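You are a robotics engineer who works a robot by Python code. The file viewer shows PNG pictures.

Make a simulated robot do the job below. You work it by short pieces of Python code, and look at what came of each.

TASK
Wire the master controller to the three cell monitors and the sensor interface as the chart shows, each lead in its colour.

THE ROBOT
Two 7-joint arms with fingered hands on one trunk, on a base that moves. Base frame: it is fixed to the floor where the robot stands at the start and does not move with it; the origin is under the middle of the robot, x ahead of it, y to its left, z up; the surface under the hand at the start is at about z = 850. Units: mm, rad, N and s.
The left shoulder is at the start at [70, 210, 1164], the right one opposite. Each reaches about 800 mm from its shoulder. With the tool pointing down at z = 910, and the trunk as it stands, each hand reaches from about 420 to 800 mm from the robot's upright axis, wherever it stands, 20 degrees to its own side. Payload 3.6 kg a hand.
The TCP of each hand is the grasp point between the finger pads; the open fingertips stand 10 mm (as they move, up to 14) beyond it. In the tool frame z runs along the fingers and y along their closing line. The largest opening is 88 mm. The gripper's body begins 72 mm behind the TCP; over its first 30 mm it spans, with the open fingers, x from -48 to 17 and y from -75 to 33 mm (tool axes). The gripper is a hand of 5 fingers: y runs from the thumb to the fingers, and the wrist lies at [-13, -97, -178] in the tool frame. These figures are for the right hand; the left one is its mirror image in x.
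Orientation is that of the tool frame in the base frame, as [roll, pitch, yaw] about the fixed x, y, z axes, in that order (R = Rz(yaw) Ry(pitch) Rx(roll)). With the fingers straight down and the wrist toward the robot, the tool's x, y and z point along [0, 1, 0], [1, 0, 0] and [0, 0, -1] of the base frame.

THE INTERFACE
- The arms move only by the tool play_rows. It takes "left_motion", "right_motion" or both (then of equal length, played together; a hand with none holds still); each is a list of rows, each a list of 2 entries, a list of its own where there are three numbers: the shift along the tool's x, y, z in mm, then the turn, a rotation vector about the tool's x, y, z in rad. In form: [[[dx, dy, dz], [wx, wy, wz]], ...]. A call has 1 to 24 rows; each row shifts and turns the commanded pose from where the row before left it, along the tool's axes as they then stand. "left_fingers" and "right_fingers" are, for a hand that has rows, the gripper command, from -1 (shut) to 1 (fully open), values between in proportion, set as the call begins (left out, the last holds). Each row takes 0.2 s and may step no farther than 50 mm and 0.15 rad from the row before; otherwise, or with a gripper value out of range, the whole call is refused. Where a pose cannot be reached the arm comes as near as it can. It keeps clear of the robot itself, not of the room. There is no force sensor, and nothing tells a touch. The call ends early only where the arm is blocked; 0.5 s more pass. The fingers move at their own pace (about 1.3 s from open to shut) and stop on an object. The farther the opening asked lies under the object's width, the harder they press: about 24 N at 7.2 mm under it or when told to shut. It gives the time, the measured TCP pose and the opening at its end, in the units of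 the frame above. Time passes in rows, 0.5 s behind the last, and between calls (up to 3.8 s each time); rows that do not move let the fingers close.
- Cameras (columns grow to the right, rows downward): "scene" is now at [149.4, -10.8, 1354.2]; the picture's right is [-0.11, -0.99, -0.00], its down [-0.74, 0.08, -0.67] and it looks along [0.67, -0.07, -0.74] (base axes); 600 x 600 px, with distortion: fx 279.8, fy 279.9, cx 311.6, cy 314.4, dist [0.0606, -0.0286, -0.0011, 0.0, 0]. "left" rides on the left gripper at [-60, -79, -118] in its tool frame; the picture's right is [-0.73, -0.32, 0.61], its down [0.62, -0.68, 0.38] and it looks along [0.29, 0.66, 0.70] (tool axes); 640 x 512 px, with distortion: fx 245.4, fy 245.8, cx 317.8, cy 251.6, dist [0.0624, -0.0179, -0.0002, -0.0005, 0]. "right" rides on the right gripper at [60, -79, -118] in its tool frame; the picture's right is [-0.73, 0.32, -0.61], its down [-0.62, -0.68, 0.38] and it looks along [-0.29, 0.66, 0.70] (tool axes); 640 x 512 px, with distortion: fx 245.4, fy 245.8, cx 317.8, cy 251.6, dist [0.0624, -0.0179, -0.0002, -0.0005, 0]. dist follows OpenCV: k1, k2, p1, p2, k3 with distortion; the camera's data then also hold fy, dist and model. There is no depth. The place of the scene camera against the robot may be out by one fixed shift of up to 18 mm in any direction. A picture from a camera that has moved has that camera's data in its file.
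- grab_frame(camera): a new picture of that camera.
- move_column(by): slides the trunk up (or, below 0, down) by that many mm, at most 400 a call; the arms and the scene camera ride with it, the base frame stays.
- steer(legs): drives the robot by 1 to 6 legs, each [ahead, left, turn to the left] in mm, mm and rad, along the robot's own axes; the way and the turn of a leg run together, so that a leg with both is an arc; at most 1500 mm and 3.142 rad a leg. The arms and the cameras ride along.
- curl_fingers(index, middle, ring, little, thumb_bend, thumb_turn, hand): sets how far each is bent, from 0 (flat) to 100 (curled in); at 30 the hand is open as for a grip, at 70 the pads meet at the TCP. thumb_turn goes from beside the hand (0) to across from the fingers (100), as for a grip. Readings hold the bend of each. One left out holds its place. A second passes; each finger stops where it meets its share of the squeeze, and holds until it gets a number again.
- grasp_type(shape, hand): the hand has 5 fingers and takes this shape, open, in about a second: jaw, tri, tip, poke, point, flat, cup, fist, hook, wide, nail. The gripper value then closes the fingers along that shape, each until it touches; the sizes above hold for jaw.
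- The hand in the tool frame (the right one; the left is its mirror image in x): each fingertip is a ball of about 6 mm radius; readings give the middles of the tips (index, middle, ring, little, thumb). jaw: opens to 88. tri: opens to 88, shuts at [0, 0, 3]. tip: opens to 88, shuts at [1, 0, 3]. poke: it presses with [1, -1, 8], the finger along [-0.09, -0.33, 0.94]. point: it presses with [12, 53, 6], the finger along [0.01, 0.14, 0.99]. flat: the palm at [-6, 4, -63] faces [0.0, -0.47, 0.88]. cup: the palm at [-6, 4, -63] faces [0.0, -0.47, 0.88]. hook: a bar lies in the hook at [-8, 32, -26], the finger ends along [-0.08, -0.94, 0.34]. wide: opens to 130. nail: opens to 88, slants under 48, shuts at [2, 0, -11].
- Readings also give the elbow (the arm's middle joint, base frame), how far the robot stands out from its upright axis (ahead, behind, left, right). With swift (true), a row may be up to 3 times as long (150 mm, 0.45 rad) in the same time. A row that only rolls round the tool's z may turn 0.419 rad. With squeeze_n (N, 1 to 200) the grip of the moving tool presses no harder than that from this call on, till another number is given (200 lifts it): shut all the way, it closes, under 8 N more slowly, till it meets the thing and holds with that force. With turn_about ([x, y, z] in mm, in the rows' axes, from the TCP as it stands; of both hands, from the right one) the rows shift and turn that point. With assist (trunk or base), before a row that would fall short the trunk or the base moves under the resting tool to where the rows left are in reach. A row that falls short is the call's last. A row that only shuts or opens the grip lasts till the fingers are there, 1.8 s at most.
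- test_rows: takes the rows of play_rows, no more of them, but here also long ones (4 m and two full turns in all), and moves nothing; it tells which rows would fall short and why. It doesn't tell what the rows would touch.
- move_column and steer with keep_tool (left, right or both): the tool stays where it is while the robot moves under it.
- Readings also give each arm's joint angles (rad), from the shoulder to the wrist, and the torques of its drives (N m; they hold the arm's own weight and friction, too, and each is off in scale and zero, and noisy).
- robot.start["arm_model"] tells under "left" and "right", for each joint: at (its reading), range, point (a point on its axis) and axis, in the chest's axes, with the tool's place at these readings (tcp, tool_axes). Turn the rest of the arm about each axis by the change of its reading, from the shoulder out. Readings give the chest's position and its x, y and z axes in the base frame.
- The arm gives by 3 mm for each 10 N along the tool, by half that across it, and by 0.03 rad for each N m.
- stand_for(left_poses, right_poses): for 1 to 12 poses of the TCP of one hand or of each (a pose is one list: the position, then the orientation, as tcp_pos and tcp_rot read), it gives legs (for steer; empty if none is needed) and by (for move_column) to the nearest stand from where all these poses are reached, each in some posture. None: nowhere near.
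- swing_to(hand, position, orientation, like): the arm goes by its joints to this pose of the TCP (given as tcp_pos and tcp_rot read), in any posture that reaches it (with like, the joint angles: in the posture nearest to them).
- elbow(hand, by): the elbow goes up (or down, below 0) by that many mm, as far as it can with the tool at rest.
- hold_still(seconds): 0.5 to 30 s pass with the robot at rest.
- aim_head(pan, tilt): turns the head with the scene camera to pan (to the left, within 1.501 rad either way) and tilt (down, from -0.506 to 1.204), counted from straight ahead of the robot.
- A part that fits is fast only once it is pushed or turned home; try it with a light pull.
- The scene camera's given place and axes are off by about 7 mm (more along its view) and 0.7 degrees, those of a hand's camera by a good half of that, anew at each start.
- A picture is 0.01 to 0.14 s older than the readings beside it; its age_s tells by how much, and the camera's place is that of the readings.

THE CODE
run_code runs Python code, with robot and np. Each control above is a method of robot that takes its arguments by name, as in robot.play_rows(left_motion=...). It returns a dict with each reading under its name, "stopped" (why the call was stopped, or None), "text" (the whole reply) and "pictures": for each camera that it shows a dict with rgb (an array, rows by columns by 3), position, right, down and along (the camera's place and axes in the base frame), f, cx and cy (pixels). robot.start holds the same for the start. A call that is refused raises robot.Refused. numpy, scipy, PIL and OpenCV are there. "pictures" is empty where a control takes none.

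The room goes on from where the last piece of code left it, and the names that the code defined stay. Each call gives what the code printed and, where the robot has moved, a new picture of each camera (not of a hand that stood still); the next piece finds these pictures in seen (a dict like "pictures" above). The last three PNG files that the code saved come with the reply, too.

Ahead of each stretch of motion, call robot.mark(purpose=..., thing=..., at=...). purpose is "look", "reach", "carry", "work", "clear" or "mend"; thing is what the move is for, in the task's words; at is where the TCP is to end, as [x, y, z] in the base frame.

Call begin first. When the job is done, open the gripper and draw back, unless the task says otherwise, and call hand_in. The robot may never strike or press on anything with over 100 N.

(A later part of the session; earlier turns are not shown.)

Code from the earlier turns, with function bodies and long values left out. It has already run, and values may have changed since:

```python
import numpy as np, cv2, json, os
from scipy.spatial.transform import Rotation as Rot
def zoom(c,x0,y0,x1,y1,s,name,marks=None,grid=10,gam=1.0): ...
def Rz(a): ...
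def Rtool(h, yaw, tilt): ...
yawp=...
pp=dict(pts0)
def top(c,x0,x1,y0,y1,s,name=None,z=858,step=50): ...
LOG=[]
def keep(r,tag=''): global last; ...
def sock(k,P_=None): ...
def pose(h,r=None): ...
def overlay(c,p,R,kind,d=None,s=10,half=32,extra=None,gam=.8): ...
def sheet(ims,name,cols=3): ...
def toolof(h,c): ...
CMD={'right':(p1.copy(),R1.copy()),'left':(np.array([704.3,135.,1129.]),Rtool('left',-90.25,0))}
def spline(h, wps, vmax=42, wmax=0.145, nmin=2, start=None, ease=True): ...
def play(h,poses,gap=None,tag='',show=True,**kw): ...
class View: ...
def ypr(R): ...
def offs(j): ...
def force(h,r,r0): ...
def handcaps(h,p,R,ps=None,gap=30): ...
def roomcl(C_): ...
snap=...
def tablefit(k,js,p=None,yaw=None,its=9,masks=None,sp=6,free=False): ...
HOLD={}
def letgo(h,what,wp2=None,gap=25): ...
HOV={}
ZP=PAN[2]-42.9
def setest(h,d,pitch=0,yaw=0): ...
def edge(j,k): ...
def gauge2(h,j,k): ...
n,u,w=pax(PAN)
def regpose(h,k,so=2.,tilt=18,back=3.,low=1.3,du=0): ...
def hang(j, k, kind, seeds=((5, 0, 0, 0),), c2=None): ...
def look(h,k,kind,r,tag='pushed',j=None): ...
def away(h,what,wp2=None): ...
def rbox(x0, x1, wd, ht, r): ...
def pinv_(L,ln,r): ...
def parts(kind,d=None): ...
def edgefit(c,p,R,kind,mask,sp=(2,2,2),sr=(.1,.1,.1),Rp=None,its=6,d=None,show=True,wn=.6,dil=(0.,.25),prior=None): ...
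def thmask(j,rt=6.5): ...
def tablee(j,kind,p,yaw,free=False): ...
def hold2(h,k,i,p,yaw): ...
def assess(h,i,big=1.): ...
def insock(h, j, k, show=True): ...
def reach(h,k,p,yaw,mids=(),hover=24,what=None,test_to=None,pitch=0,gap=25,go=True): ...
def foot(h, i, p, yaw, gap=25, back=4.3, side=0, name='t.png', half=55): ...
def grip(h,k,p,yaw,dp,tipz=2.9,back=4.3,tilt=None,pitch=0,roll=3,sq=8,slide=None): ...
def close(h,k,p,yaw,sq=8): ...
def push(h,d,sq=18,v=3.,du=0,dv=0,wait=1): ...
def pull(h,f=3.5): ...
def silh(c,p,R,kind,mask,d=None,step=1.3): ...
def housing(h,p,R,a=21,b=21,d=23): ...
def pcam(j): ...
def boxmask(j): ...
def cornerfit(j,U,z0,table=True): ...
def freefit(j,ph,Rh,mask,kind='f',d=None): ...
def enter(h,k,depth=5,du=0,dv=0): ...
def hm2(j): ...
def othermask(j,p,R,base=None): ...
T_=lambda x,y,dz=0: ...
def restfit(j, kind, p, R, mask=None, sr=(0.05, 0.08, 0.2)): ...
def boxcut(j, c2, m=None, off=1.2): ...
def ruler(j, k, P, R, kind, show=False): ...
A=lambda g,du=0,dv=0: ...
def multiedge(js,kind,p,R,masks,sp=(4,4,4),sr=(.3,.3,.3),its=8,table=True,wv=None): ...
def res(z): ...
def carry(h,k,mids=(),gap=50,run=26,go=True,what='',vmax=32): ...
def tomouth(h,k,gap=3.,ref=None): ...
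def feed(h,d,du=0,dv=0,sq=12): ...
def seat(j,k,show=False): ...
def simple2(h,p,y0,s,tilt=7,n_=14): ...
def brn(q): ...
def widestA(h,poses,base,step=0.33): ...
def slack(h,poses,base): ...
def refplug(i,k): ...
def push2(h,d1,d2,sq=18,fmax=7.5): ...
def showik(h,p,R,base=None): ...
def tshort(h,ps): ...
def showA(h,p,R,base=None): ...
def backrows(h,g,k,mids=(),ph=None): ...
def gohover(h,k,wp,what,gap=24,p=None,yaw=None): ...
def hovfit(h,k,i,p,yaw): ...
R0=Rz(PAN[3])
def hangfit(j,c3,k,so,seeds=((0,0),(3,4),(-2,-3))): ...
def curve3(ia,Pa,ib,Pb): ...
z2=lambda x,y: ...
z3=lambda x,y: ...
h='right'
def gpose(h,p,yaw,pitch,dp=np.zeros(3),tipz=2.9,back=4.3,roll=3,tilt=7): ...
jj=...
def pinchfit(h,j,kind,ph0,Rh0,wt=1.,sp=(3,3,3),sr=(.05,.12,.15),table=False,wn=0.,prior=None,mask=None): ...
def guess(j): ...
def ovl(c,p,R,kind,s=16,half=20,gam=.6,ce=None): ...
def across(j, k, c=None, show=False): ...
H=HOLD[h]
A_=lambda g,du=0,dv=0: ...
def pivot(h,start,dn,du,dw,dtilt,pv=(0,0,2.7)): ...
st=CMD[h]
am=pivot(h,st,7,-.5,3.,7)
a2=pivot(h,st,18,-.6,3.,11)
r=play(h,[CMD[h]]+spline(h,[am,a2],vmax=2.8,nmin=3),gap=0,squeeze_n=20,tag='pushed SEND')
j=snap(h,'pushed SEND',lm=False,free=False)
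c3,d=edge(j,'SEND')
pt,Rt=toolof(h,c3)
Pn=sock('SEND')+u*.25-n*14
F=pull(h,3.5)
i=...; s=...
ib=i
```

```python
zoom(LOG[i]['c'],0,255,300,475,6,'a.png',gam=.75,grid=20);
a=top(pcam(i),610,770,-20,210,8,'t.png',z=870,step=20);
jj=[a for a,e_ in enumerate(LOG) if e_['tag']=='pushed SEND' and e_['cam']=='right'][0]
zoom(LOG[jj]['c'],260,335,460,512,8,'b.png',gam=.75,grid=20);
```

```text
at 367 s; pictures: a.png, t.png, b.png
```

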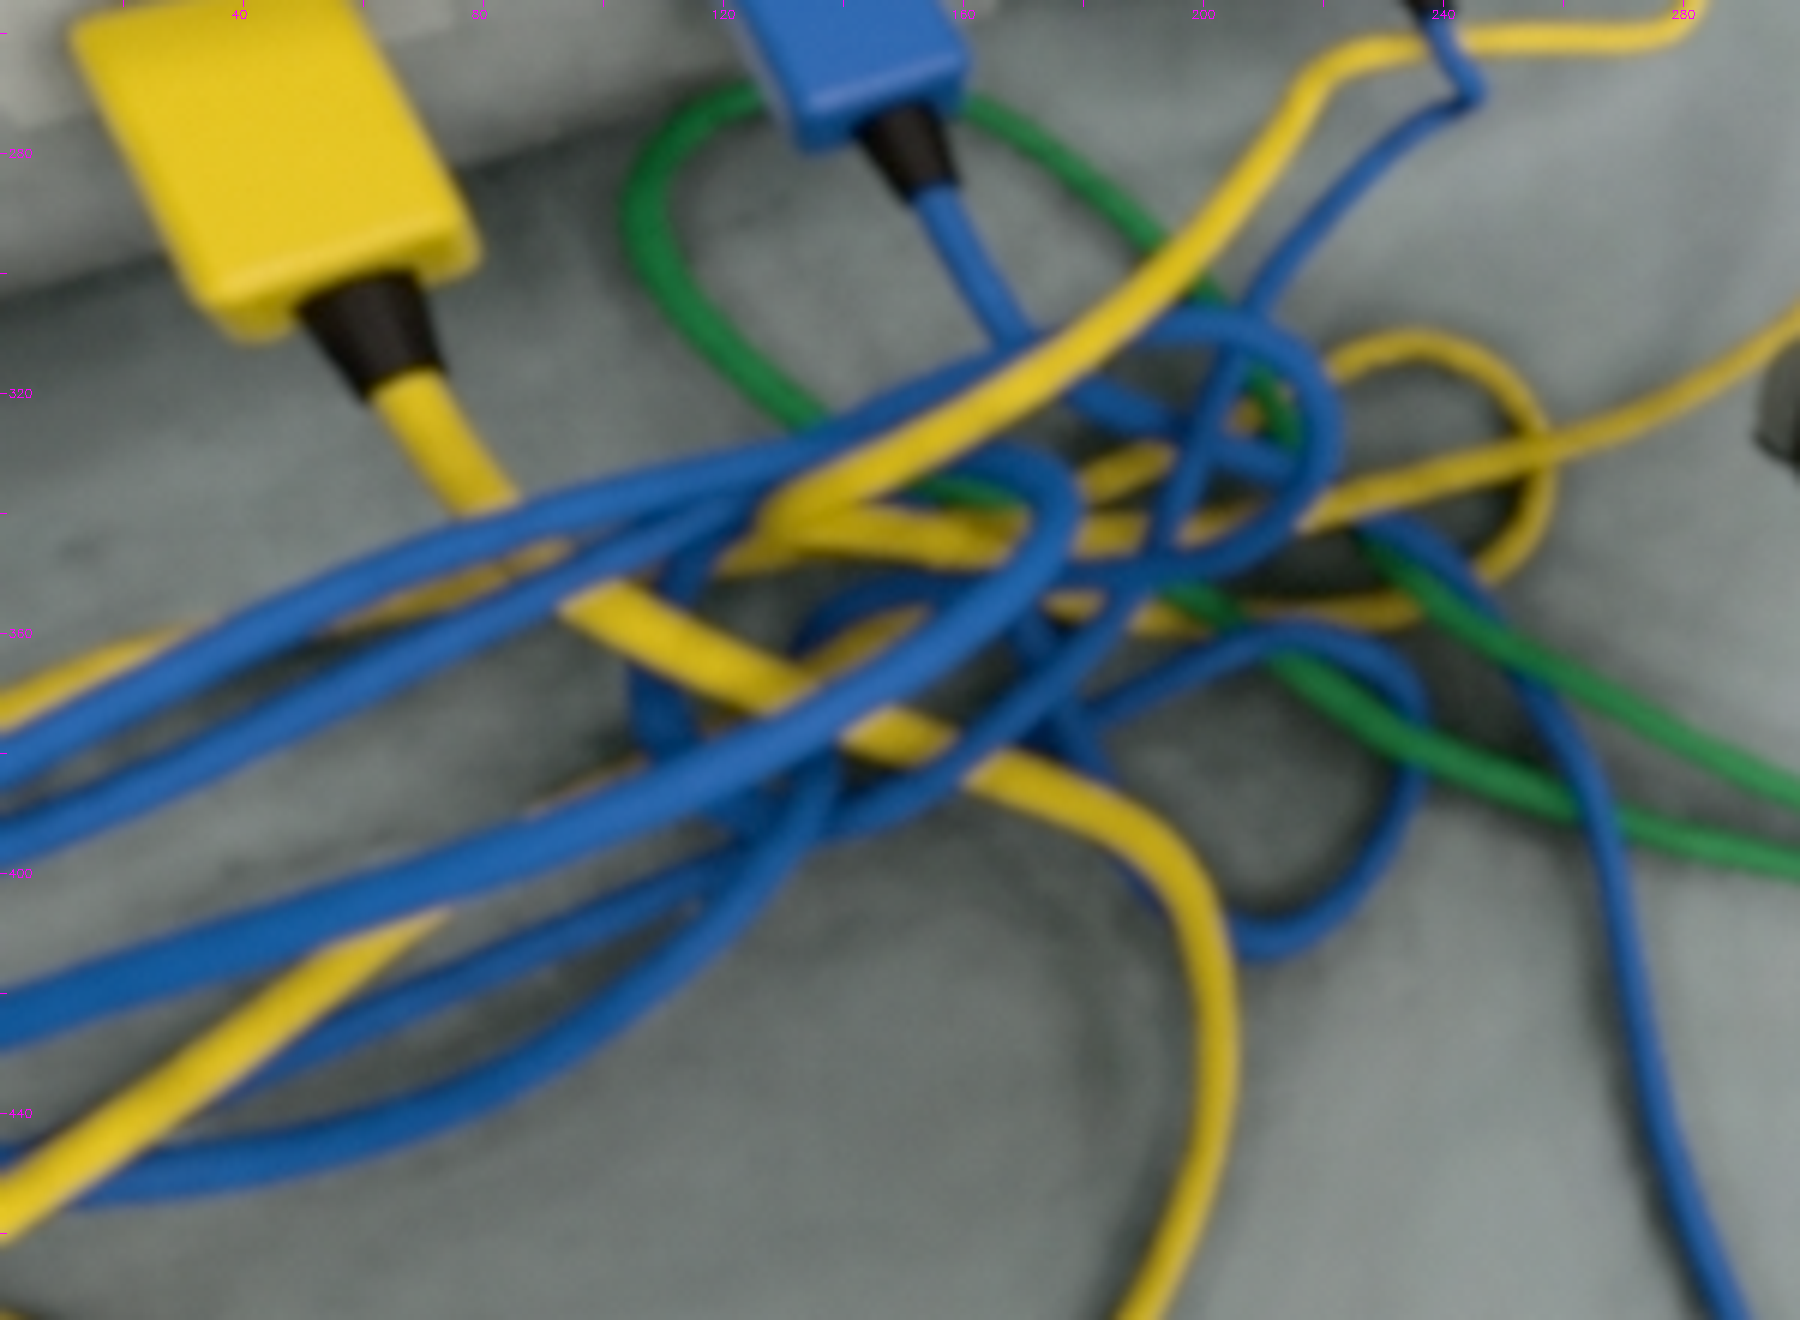

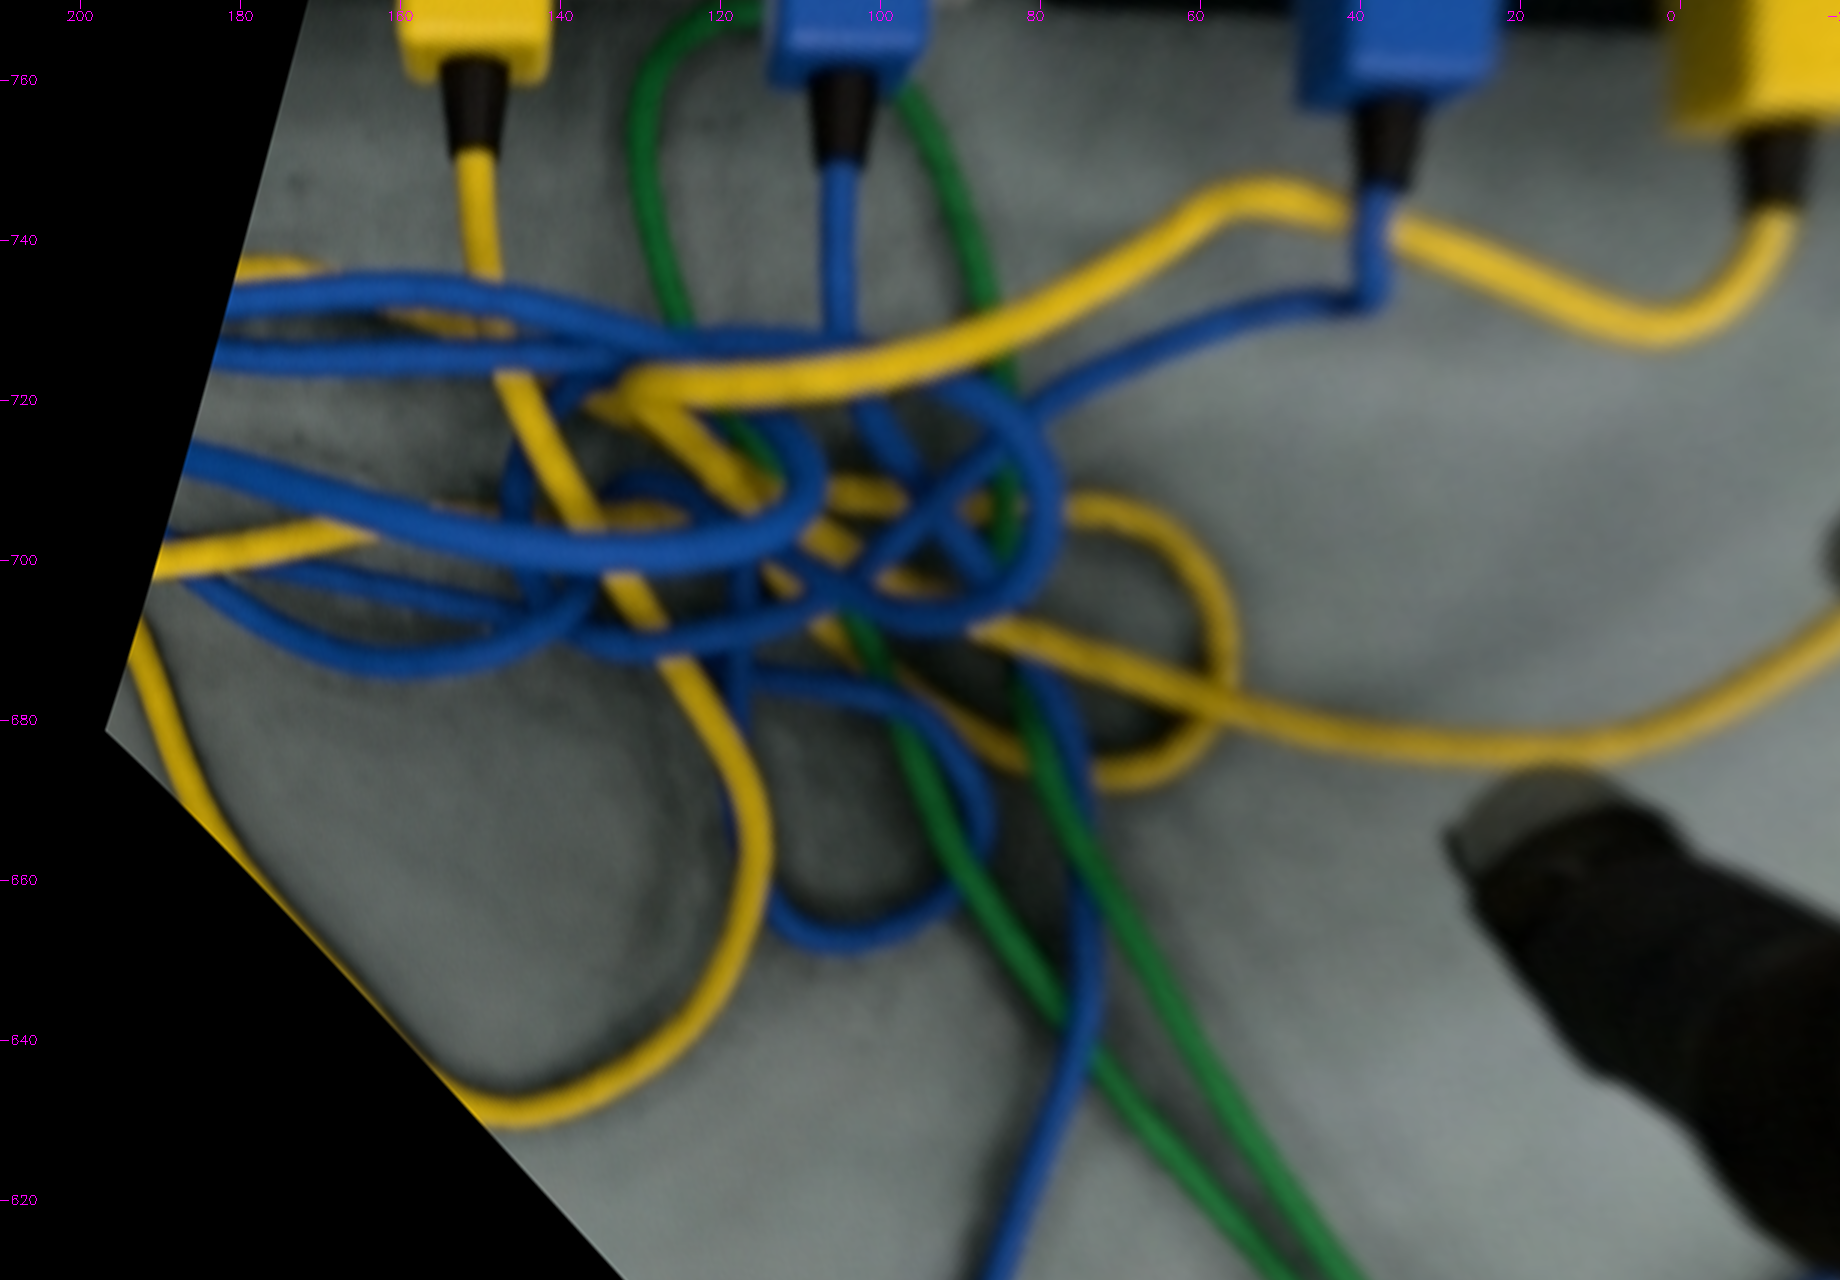

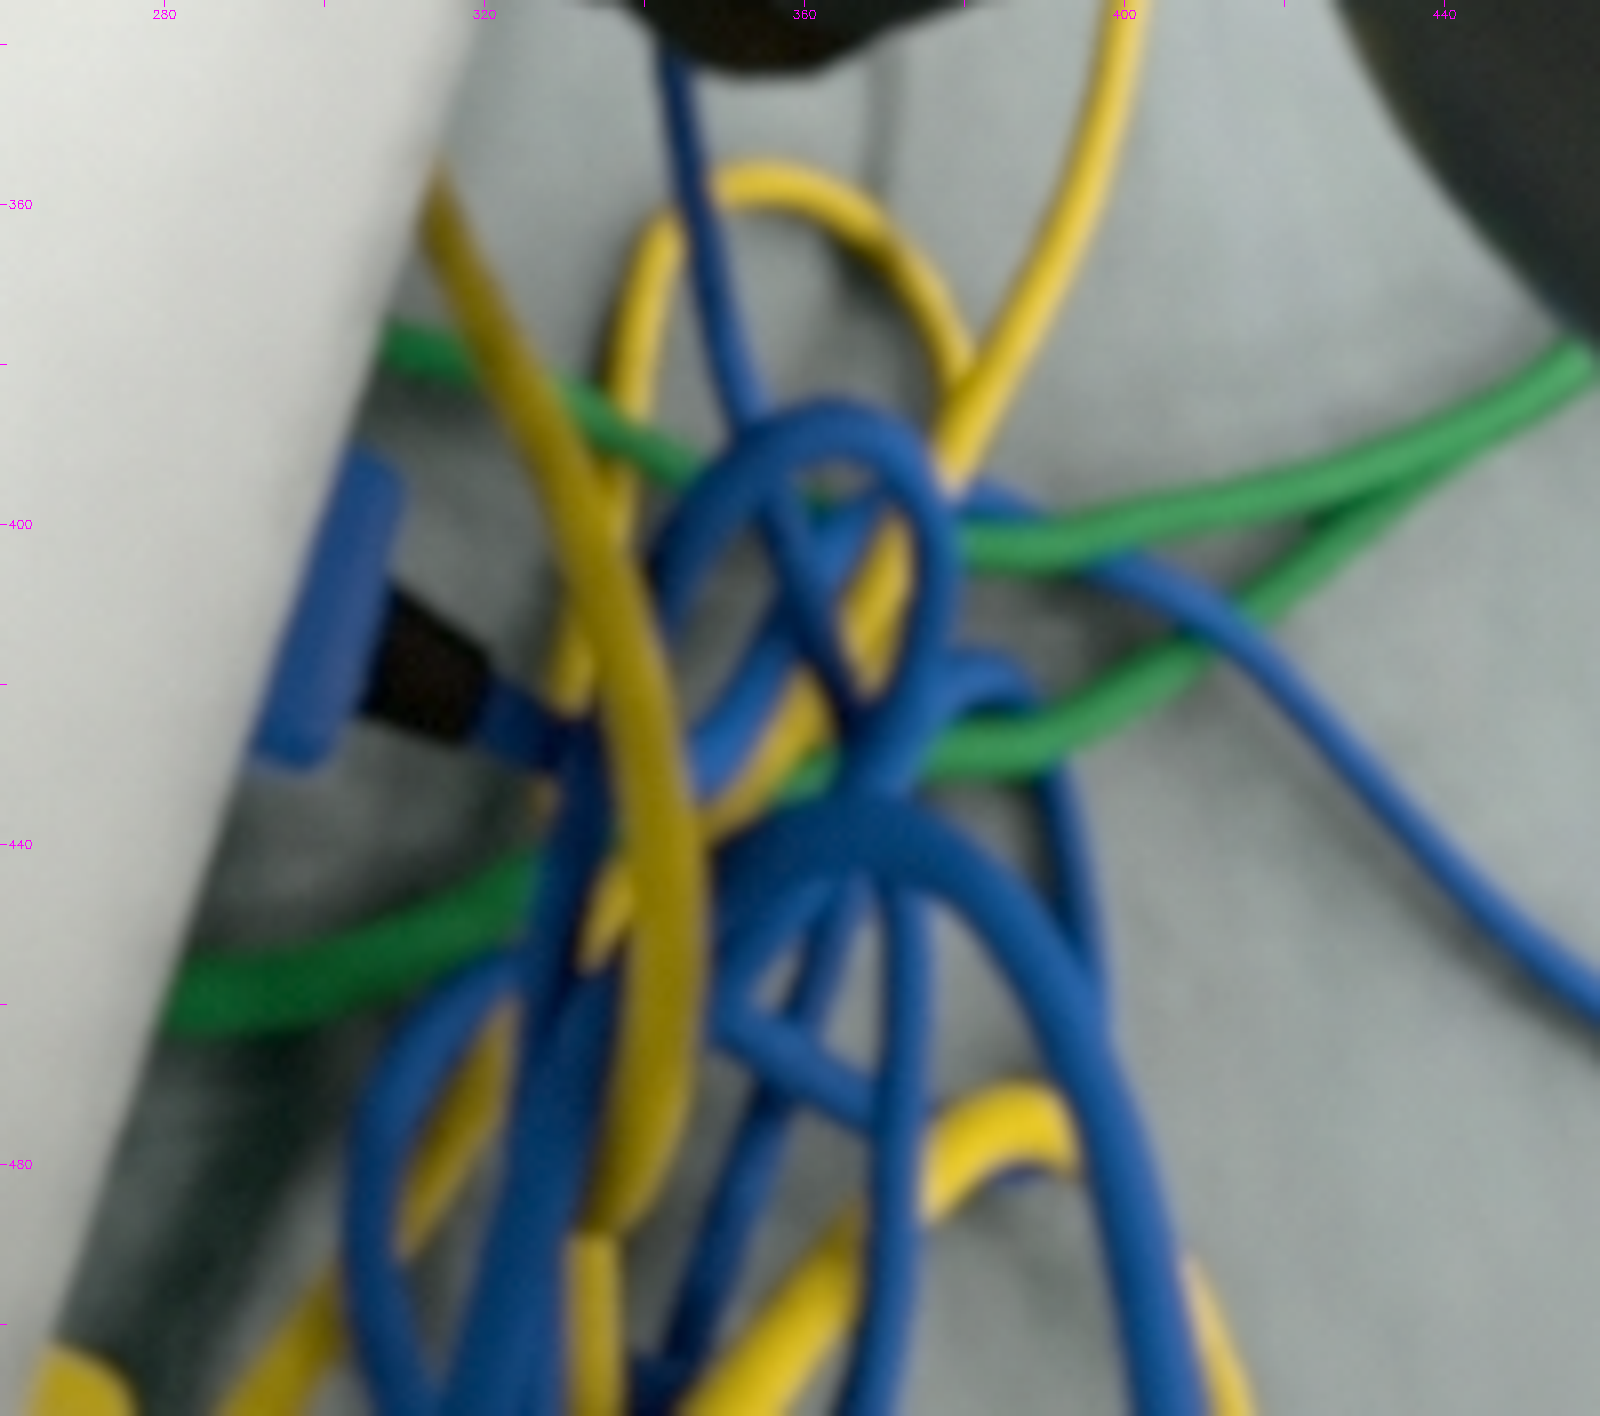

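```python
pw,Rw,V=tablefit('b2',(s,),p=np.r_[648,-186,ZP],yaw=-72);print('b2',pw,ypr(Rw));pp['b2']=pw;yawp['b2']=ypr(Rw)[0]
for k,p_,yw in (('g2',(536,-18),-138),('g1',(543,-49),-135)):
    pw,Rw,I=tablee(ib,'p',np.r_[p_,ZP],yw);pw2,Rw2,V=tablefit(k,(s,),p=np.r_[p_,ZP],yaw=yw);print(k,pw,ypr(Rw),I['rms'],pw2,ypr(Rw2));pp[k]=pw2;yawp[k]=ypr(Rw2)[0]
jobs=[('b2',-57,'M3IN'),('g2',222,'AMPS'),('g1',225,'SAMPS'),('r2',210,'LOOP'),('y5',168,'TC'),('y6',174,'M3T'),('b5',125,'BACK')]
def simple3(h,p,y0,s,tilt=7,pw=1.):
    a=np.r_[p[:2],861];b=sock(s)+[-100,3,3];ps=[(a,Rtool(h,y0,tilt))];m=max(12,int(abs(y0)/8))
    for t in np.linspace(0,1,m): ps.append((a+(b-a)*(1-(1-t)**pw)+[0,0,30*(1-t)+15*np.sin(np.pi*t)],Rtool(h,y0+(-7-y0)*t,tilt)))
    return ps+[(b+[45,0,0],Rtool(h,-7,tilt)),(b+[90,-2,0],Rtool(h,-7,tilt))]
print('                 ',' '.join('%5s'%j_[0] for j_ in jobs))
for hd in (0,8,16):
  for bx in (140,165):
    for by in (20,60,100,140,200,260,290,320):
        row=[max(widestA('right',simple3('right',pp[k],y0,s_,pw=pw_),(bx,by,np.radians(hd),1317),step=.4)[0] for pw_ in (1,2)) for k,y0,s_ in jobs]
        if max(row)>0: print('%3d %4d %4d     '%(hd,bx,by),' '.join('%5.2f'%v if v>-.5 else '    -' for v in row))
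```

```text
b2 [ 647.19 -179.75  856.75] [-75.16  -0.     0.  ]
g2 [536.07 -16.66 856.75] [-137.81   -0.      0.  ] 0.3031417419481718 [536.58 -17.29 856.75] [-133.99   -0.      0.  ]
g1 [540.87 -47.25 856.75] [-123.76   -0.     -0.  ] 0.22660639587467857 [541.71 -48.72 856.75] [-121.67   -0.      0.  ]
                     b2    g2    g1    r2    y5    y6    b5
  0  140   20          -     -  0.19     -     -  0.14     -
  0  140   60          -     -     -  0.10     -  0.15     -
  0  140  100          -  0.11     -  0.04     -  0.17     -
  0  140  140      -0.05  0.13     -     -     -     -     -
  0  140  200          -  0.16     -     -     -     -  0.15
  0  165   20          - -0.03  0.17 -0.01     -  0.08 -0.03
  0  165   60          - -0.00  0.21  0.03     -  0.14 -0.02
  0  165  100          -  0.03  0.26  0.07     -     -  0.00
  0  165  140          -  0.07     -     -     -     -  0.04
  0  165  200      -0.05  0.14     -     -     -  0.10  0.11
  0  165  260          -  0.19     -     -     -     -  0.15
  0  165  290          -  0.21     -     -     -     -     -
  0  165  320          -  0.24     -     -     -     -     -
  8  140   20          - -0.03  0.18 -0.01     -     - -0.04
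  8  140   60          - -0.01  0.23  0.03     -     - -0.02
  8  140  100          -  0.03  0.27  0.07     -     - -0.00
  8  140  140          -  0.08     -     -     -     -     -
  8  140  200      -0.04  0.15     -     -     -     -     -
  8  140  260          -  0.19     -     -     -     -     -
  8  140  290          -  0.22     -     -     -     -     -
  8  140  320          -  0.25     -     -     -     -     -
  8  165   20          - -0.10  0.16 -0.08     -     -     -
  8  165   60          - -0.07  0.20     -     -     - -0.09
  8  165  100          - -0.02  0.24     -     -     -     -
  8  165  140          -  0.02     -     -     -     -     -
  8  165  200          -  0.11     -     -     -     -     -
  8  165  260       0.00  0.16     -     -     -     -     -
  8  165  290       0.08  0.19     -     -     -     -     -
 16  140   20          - -0.09  0.18     -     -     -     -
 16  140  140          -  0.04     -     -     -     -     -
 16  140  260       0.04     -     -     -     -     -     -
 16  140  290       0.12     -     -     -     -     -     -
 16  165   20          -     -  0.14     -     -     -     -
 16  165  200          -     -  0.02     -     -     -     -
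 16  165  290       0.04     -     -     -     -     -     -
 16  165  320       0.13     -     -     -     -     -     -
at 367 s; pictures: none, as the robot has not moved
```

```python
out=[]
for hd in (10,14,18,22):
  for bx in (135,150,165):
    for by in (280,300,320,340):
      for cz in (1317,):
        b=(bx,by,np.radians(hd),cz);ps_=simple3('right',pp['b2'],-62,'M3IN');v=widestA('right',ps_,b,step=.4)[0]
        if v>.07: out.append((round(v,2),int(slack('right',ps_,b)),int(slack('right',ps_[:1],b)),hd,bx,by))
for o in sorted(out,reverse=True): print(o)
```

```text
(np.float64(0.15), 18, 32, 22, 165, 340)
(np.float64(0.14), 14, 27, 18, 165, 340)
(np.float64(0.13), 17, 30, 22, 150, 320)
(np.float64(0.12), 24, 36, 18, 165, 320)
(np.float64(0.11), 19, 30, 14, 165, 320)
(np.float64(0.11), 16, 27, 22, 135, 300)
(np.float64(0.11), 13, 25, 18, 150, 320)
(np.float64(0.1), 28, 41, 22, 165, 320)
(np.float64(0.1), 22, 33, 18, 150, 300)
(np.float64(0.1), 19, 29, 18, 135, 280)
(np.float64(0.1), 16, 27, 14, 150, 300)
(np.float64(0.1), 12, 23, 10, 165, 320)
(np.float64(0.09), 27, 39, 22, 150, 300)
(np.float64(0.09), 21, 31, 10, 165, 300)
(np.float64(0.08), 25, 35, 22, 135, 280)
at 367 s; pictures: none, as the robot has not moved
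```

```python
def legto(x,y,hd):
    x0,y0,h0=last['robot x, y, heading'];th=np.radians(hd)-h0;v=Rz(-(h0+th/2))[:2,:2]@[x-x0,y-y0]/np.sinc(th/2/np.pi);return [float(v[0]),float(v[1]),float(th)]
lg=legto(161,318,15);print(lg)
robot.mark(purpose='reach',thing='blue lead, plug for MONITOR 3 IN',at=[647,-180,860])
r=keep(robot.steer(legs=[lg],keep_tool='right'),'stand b2');print(r['stopped'],r['robot x, y, heading'],r['chest position'],r['right_tcp_pos'],r['right_joint angles'],r['clock'])
CMD['left']=pose('left')
i=snap('right','stand b2');s=snap('scene','stand b2');print(offs(i)[0],len(LOG[i]['lm']),pose('right')[0]-CMD['right'][0])
```

```text
[-27.77448218561281, -206.32911043510543, 0.2607993877991494]
None [155.9, 315.7, 0.252] [162.6, 314.1, 1314.8] [675.5, 42.4, 949.5] [1.499, 1.175, -2.154, 2.007, 0.675, -1.414, 2.527] 371.6
[-2.5  -2.95 -0.53] 17 [-2.5 -2.6 -0.5]
at 372 s; pictures: scene, right, left
```

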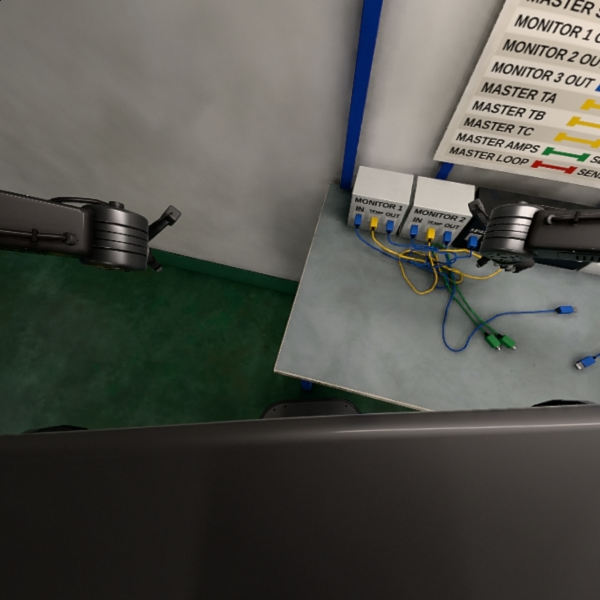

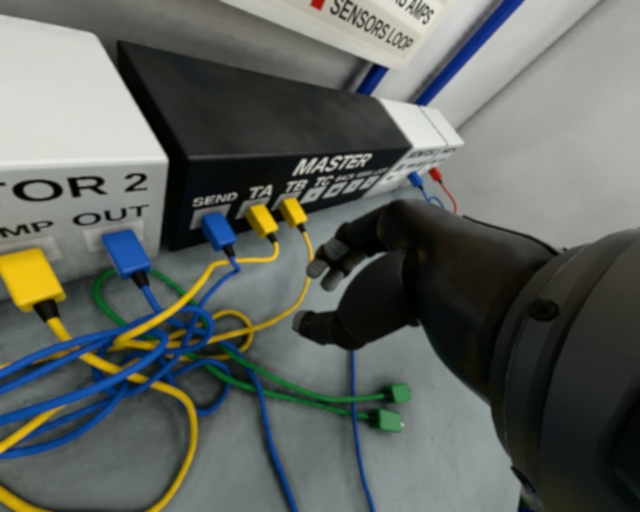

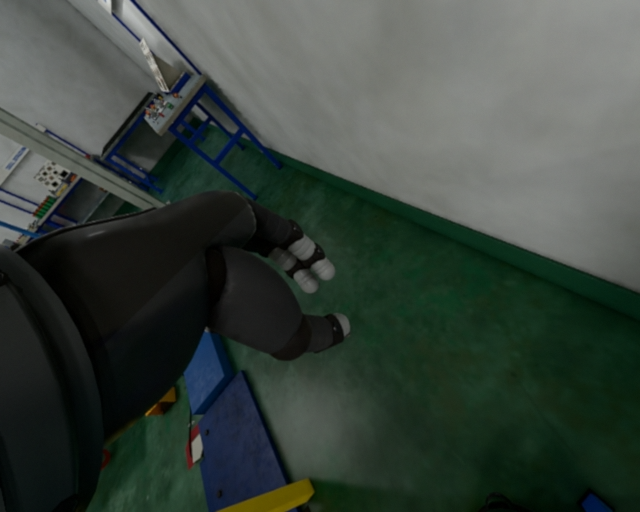

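```python
h='right';dR=offs(i)[1];dR0=offs(ib)[1];print(Rot.from_matrix(dR).as_rotvec()*57.3,Rot.from_matrix(dR0).as_rotvec()*57.3)
CMD[h]=(CMD[h][0]+offs(i)[0]-offs(ib)[0],Rz(Rot.from_matrix(dR@dR0.T).as_rotvec()[2])@CMD[h][1])
pw,Rw,V=tablefit('b2',(s,),p=pp['b2'],yaw=yawp['b2']);print('b2',pw,ypr(Rw));pp['b2']=pw;yawp['b2']=ypr(Rw)[0];sheet([overlay(pcam(s),pw,Rw,'f',s=16,half=18)],'a.png')
for yw in (-78,-72,-66,-60):
    g=gpose(h,pp['b2'],yw,0);hov=(g[0]+[0,0,24],Rtool(h,yw,7))
    ps=spline(h,[(np.array([660.,-110,925]),Rtool(h,-15,7)),hov],vmax=42,wmax=.148);b,e2=backrows(h,g,'M3IN',[(650,-225,900,.55)])
    print(yw,len(ps),tshort(h,ps+[g])[:120],'|',tshort(h,(ps[1::2]+[hov,g]+b[1::2]+[b[-1]]+e2))[:150])
```

```text
[-0.06  0.02 -0.35] [ 0.1   0.02 -0.05]
b2 [ 647.02 -179.87  856.75] [-75.21  -0.     0.  ]
-78 14 right hand would fall short: row 15 (row 15: joint 3, 6 at its end (1 is at the shoulder); short by 5.0 mm and 0.017 rad | right hand would fall short: row 9 (row 9: joint 3, 6 at its end (1 is at the shoulder); short by 4.0 mm and 0.017 rad; another posture of the arm rea
-72 13 OK | OK
-66 12 OK | OK
-60 12 OK | OK
at 372 s; pictures: scene, a.png
```

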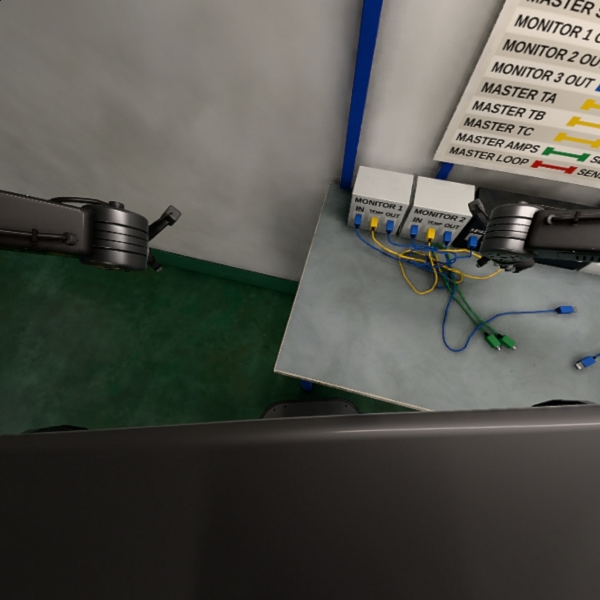

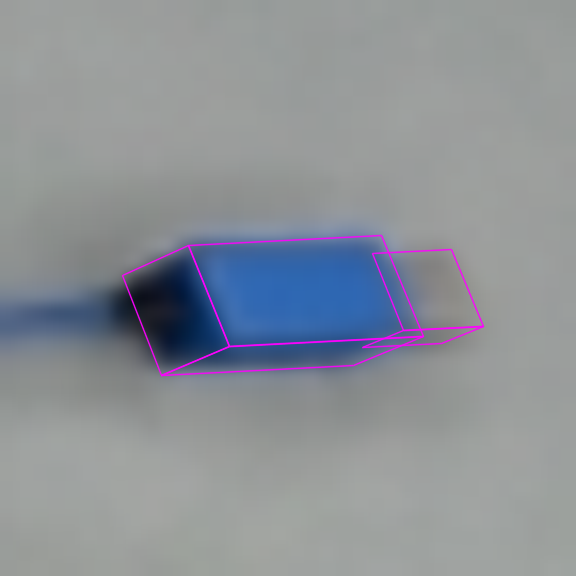

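```python
yw=-68;g=gpose(h,pp['b2'],yw,0);hov=(g[0]+[0,0,24],Rtool(h,yw,7))
C_=handcaps(h,*g,gap=26);print([round(roomcl([c_]),1) for c_ in C_],np.round(C_[-1][0]))
i=gohover(h,'b2',[(np.array([658.,-110,925]),Rtool(h,-20,7)),hov],'blue lead, plug for MONITOR 3 IN',gap=26)
```

```text
[np.float64(-3.3), np.float64(24.2), np.float64(-7.4), np.float64(23.3), np.float64(21.8), np.float64(38.3), np.float64(25.0), np.float64(3.1)] [ 747. -187.  986.]
t 375.6 stop None | read-cmd [-0.62  1.19 -2.52] [-0.1  -0.2  -0.11] gap 25.7 
  q [1.239, 1.056, -2.114, 0.925, 1.681, -1.405, 2.95] tau [10.02, 4.74, 3.1, -1.47, -0.23, -0.34, 0.1] 
  tips [[7.8, 18.3, 3.1], [-6.7, 18.8, 3.1], [0.8, -19.7, 1.2]] chest [162.7, 314.8, 1316.5]
first [ 645.93 -179.33  856.75] [-75.92  -0.     0.  ]
plug [ 646.32 -179.37  856.75] [-76.19   0.     0.  ] rms 0.19 dil 0.25 arm offset [-0.92  0.82 -1.79] 0
at 376 s; pictures: scene, right, a.png, t.png
```

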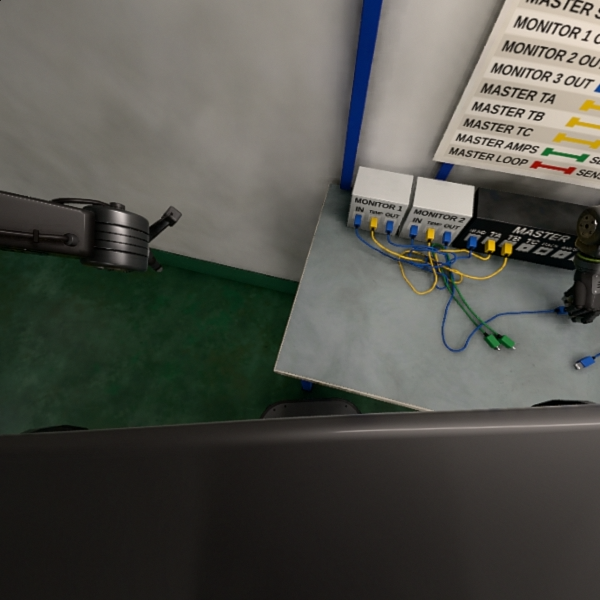

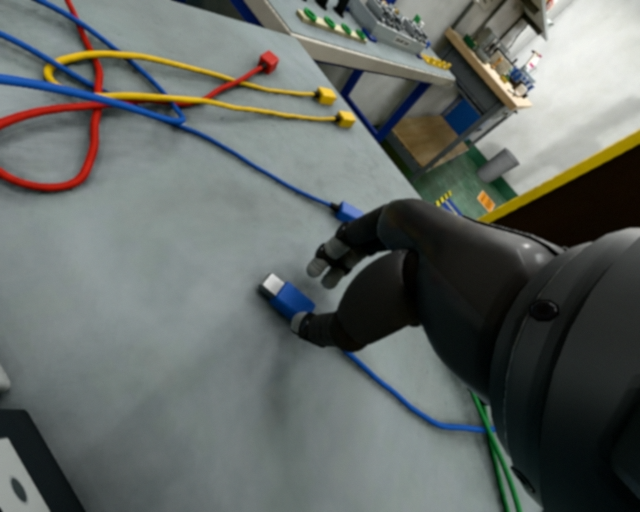

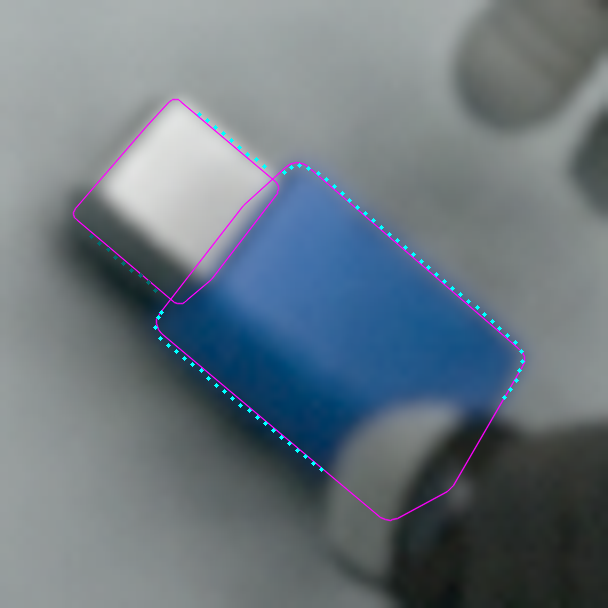

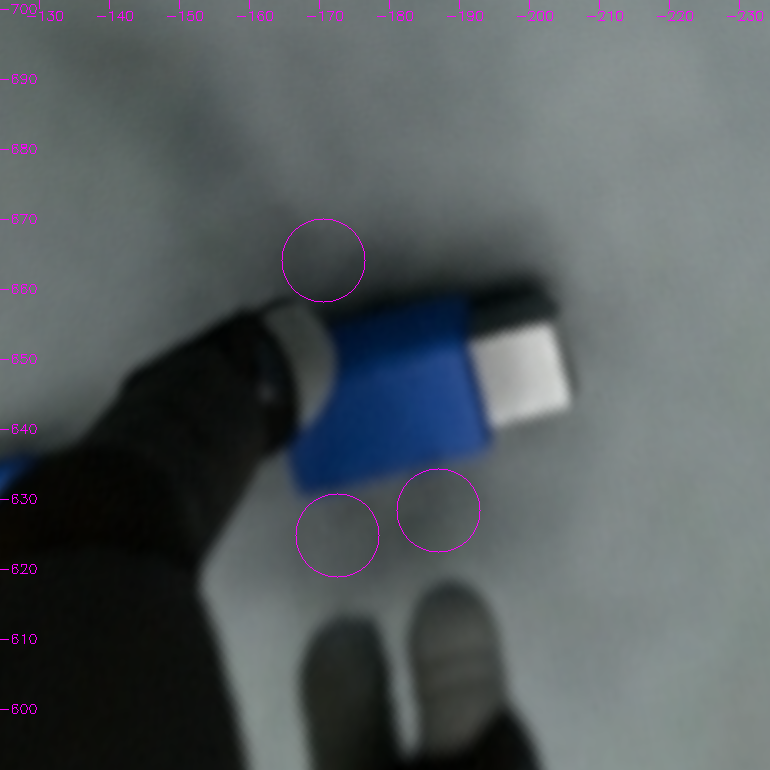

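```python
H=HOV[h];print(tshort(h,[gpose(h,H['p'],-69,0,H['dp'])]));i=grip(h,'b2',H['p'],-69,H['dp']*[1,1,.8],back=4.)
```

```text
OK
  F [-1.22 -0.42 -2.11]
t 378.1 stop None | read-cmd [ 1.28  0.67 -0.26] [-0.1  -0.03  0.19] gap 11.9 
  q [1.169, 0.916, -2.196, 0.7, 1.822, -1.412, 2.859] tau [9.18, 4.19, 1.97, -2.41, -0.03, -0.33, 0.02] 
  tips [[7.8, 11.7, 3.9], [-7.7, 10.5, 2.5], [0.5, -12.5, 2.0]] chest [162.2, 314.1, 1315.7]
  F [0.4  0.46 0.42]
closed: tool-cmd [ 0.51  0.6  -1.32] in hand [ 4.09 -0.54  3.5 ] [-4.93 -7.3   2.41] rms 0.23 dil 0.23 tips in plug [[4.8, -11.9, 0.7], [-10.8, -12.0, 0.1], [-4.8, 11.6, 0.4]]
at 378 s; pictures: scene, right, a.png
```

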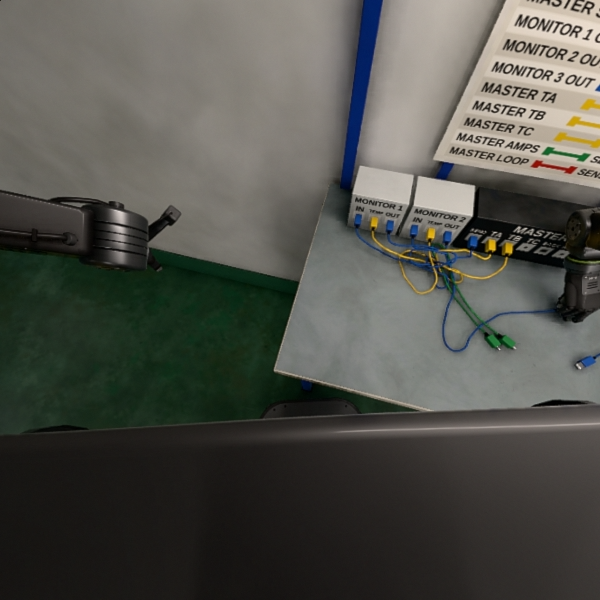

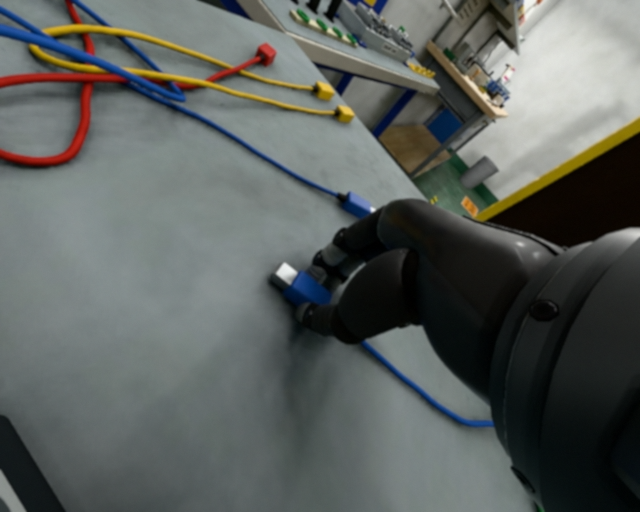

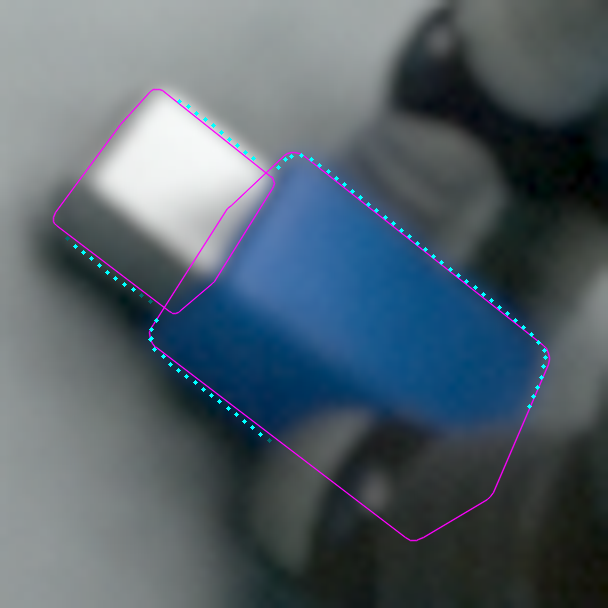

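```python
i=carry(h,'M3IN',mids=[(648,-222,898,.55)],run=22,what='blue lead to MONITOR 3 IN')
if i is not None: a=assess(h,i)
```

```text
rows 13
t 381.4 stop None | read-cmd [-0.25  1.8   1.36] [-0.   -0.33 -0.03] gap 12.1 
  q [1.34, 1.365, -2.166, 1.306, 0.859, -0.948, 2.316] tau [7.21, 3.67, 4.19, -1.92, -0.35, -0.29, 0.0] 
  tips [[7.1, 12.1, 3.3], [-7.2, 9.5, 3.3], [0.5, -12.5, 2.0]] chest [161.6, 313.9, 1313.5]
in hand [ 3.99 -0.63  3.91] [-4.45 -6.76  2.6 ] tip change [-0.05 -0.3   0.17] rms 0.35 dil 0.19 tips [[4.0, -12.4, 1.6], [-10.4, -11.0, -0.1], [-4.6, 11.6, 0.8]] 
 arm offset [-0.13  1.59 -0.29] [ 0.02 -0.16 -0.02] (np.float64(0.11), 16)
at 381 s; pictures: scene, right, a.png
```

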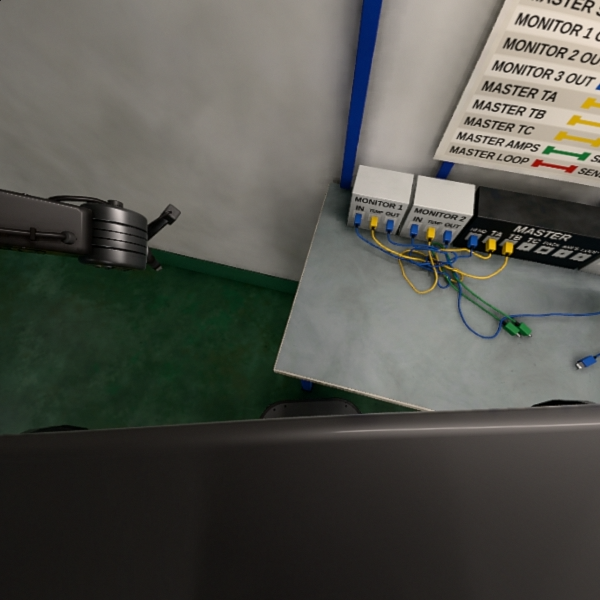

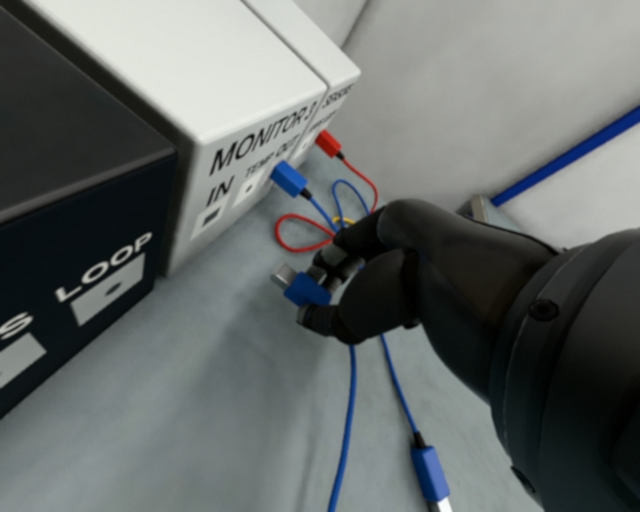

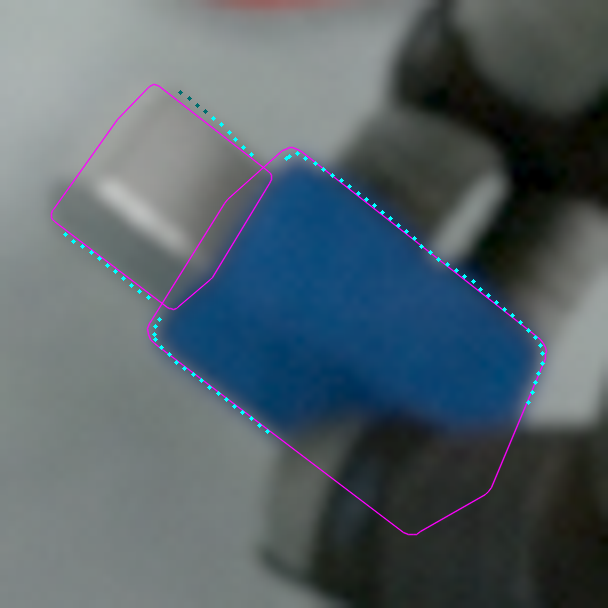

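```python
H=HOLD[h];setest(h,(-.05,-.15,.3),pitch=0,yaw=0)
ref=refplug(i,'M3OUT')
e=tomouth(h,'M3IN',3.,ref=ref)
```

```text
tip [29.15  1.48  7.03] [-4.93 -7.3   2.41]
ref M3OUT [-13.24   0.08   0.02] [-0.03 -0.12  0.05] rms 0.30 n 79
mouth M3IN M3OUT seen off by [-0.02  1.   -0.  ] rms 0.16 n 40 tool-cmd [-1.19  2.26 -0.28]
offset cam [-1.25  1.26 -0.28] read [-1.36  1.77 -0.44] assumed [-0.13  1.59 -0.29]
moved in pinch [ 0.09 -0.05 -0.03] [0.34 0.11 0.15] 75
tip n,u,w [-3.98 -0.64  0.05] ypr [0.02 0.07 0.07]
at 383 s; pictures: scene, right, a.png
```

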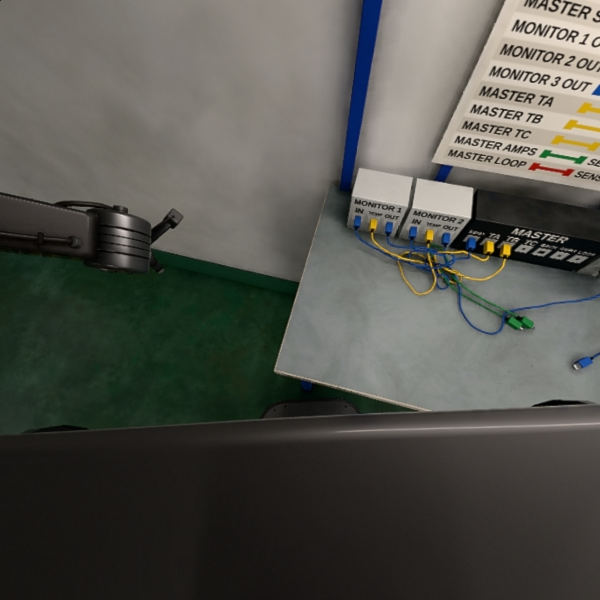

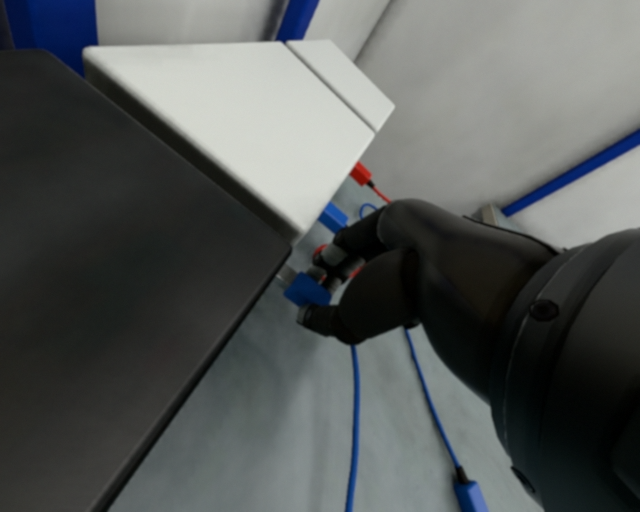

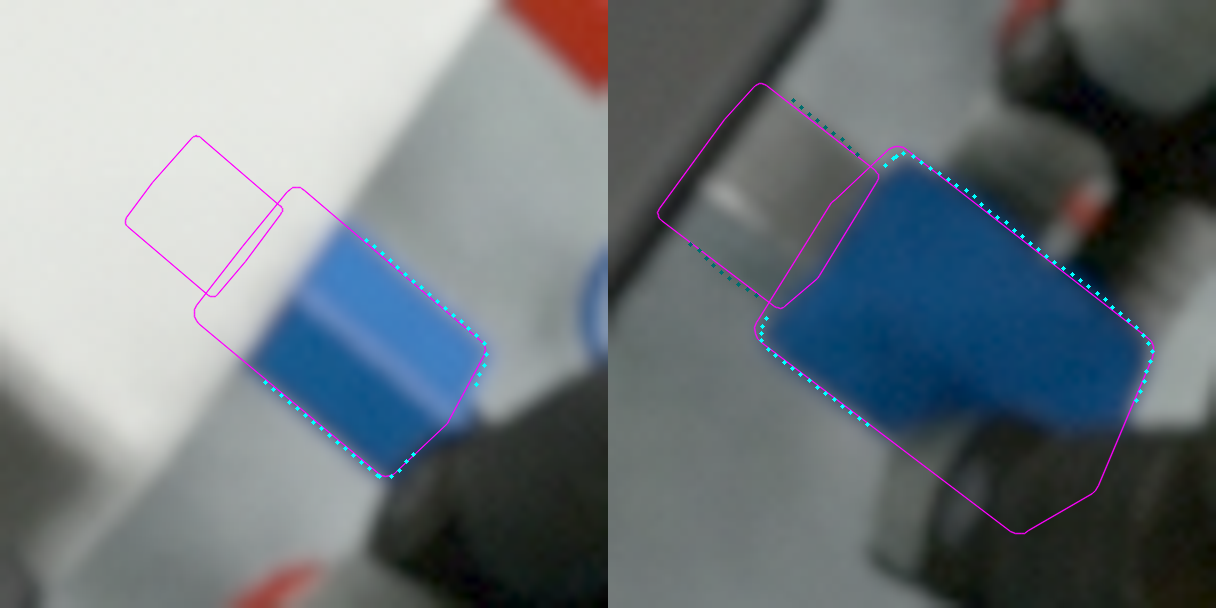

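```python
j=feed(h,7.2,.25,.35)
```

```text
t 384.1 stop None | read-cmd [ 0.06  1.12 -0.69] [ 0.01 -0.5  -0.05] gap 12.0 
  q [1.216, 1.173, -2.054, 0.972, 1.026, -0.878, 2.147] tau [9.35, 4.01, 4.55, -2.55, -0.5, 0.39, 0.14] 
  tips [[7.9, 10.7, 3.0], [-7.7, 9.9, 3.1], [-1.0, -13.8, 1.8]] chest [162.5, 313.8, 1322.6]
F [ 3.   -0.7  -0.37]
tcp-panel 26.3 edge 0.3 | stands out 8.1 (sd 0.3) moved in pinch [-0.2 -0.1 -0. ] turn [ 0.4 -0.2  0.1] | u,w 0.8 0.2 rms 0.15 n 40
at 384 s; pictures: scene, right, a.png
```

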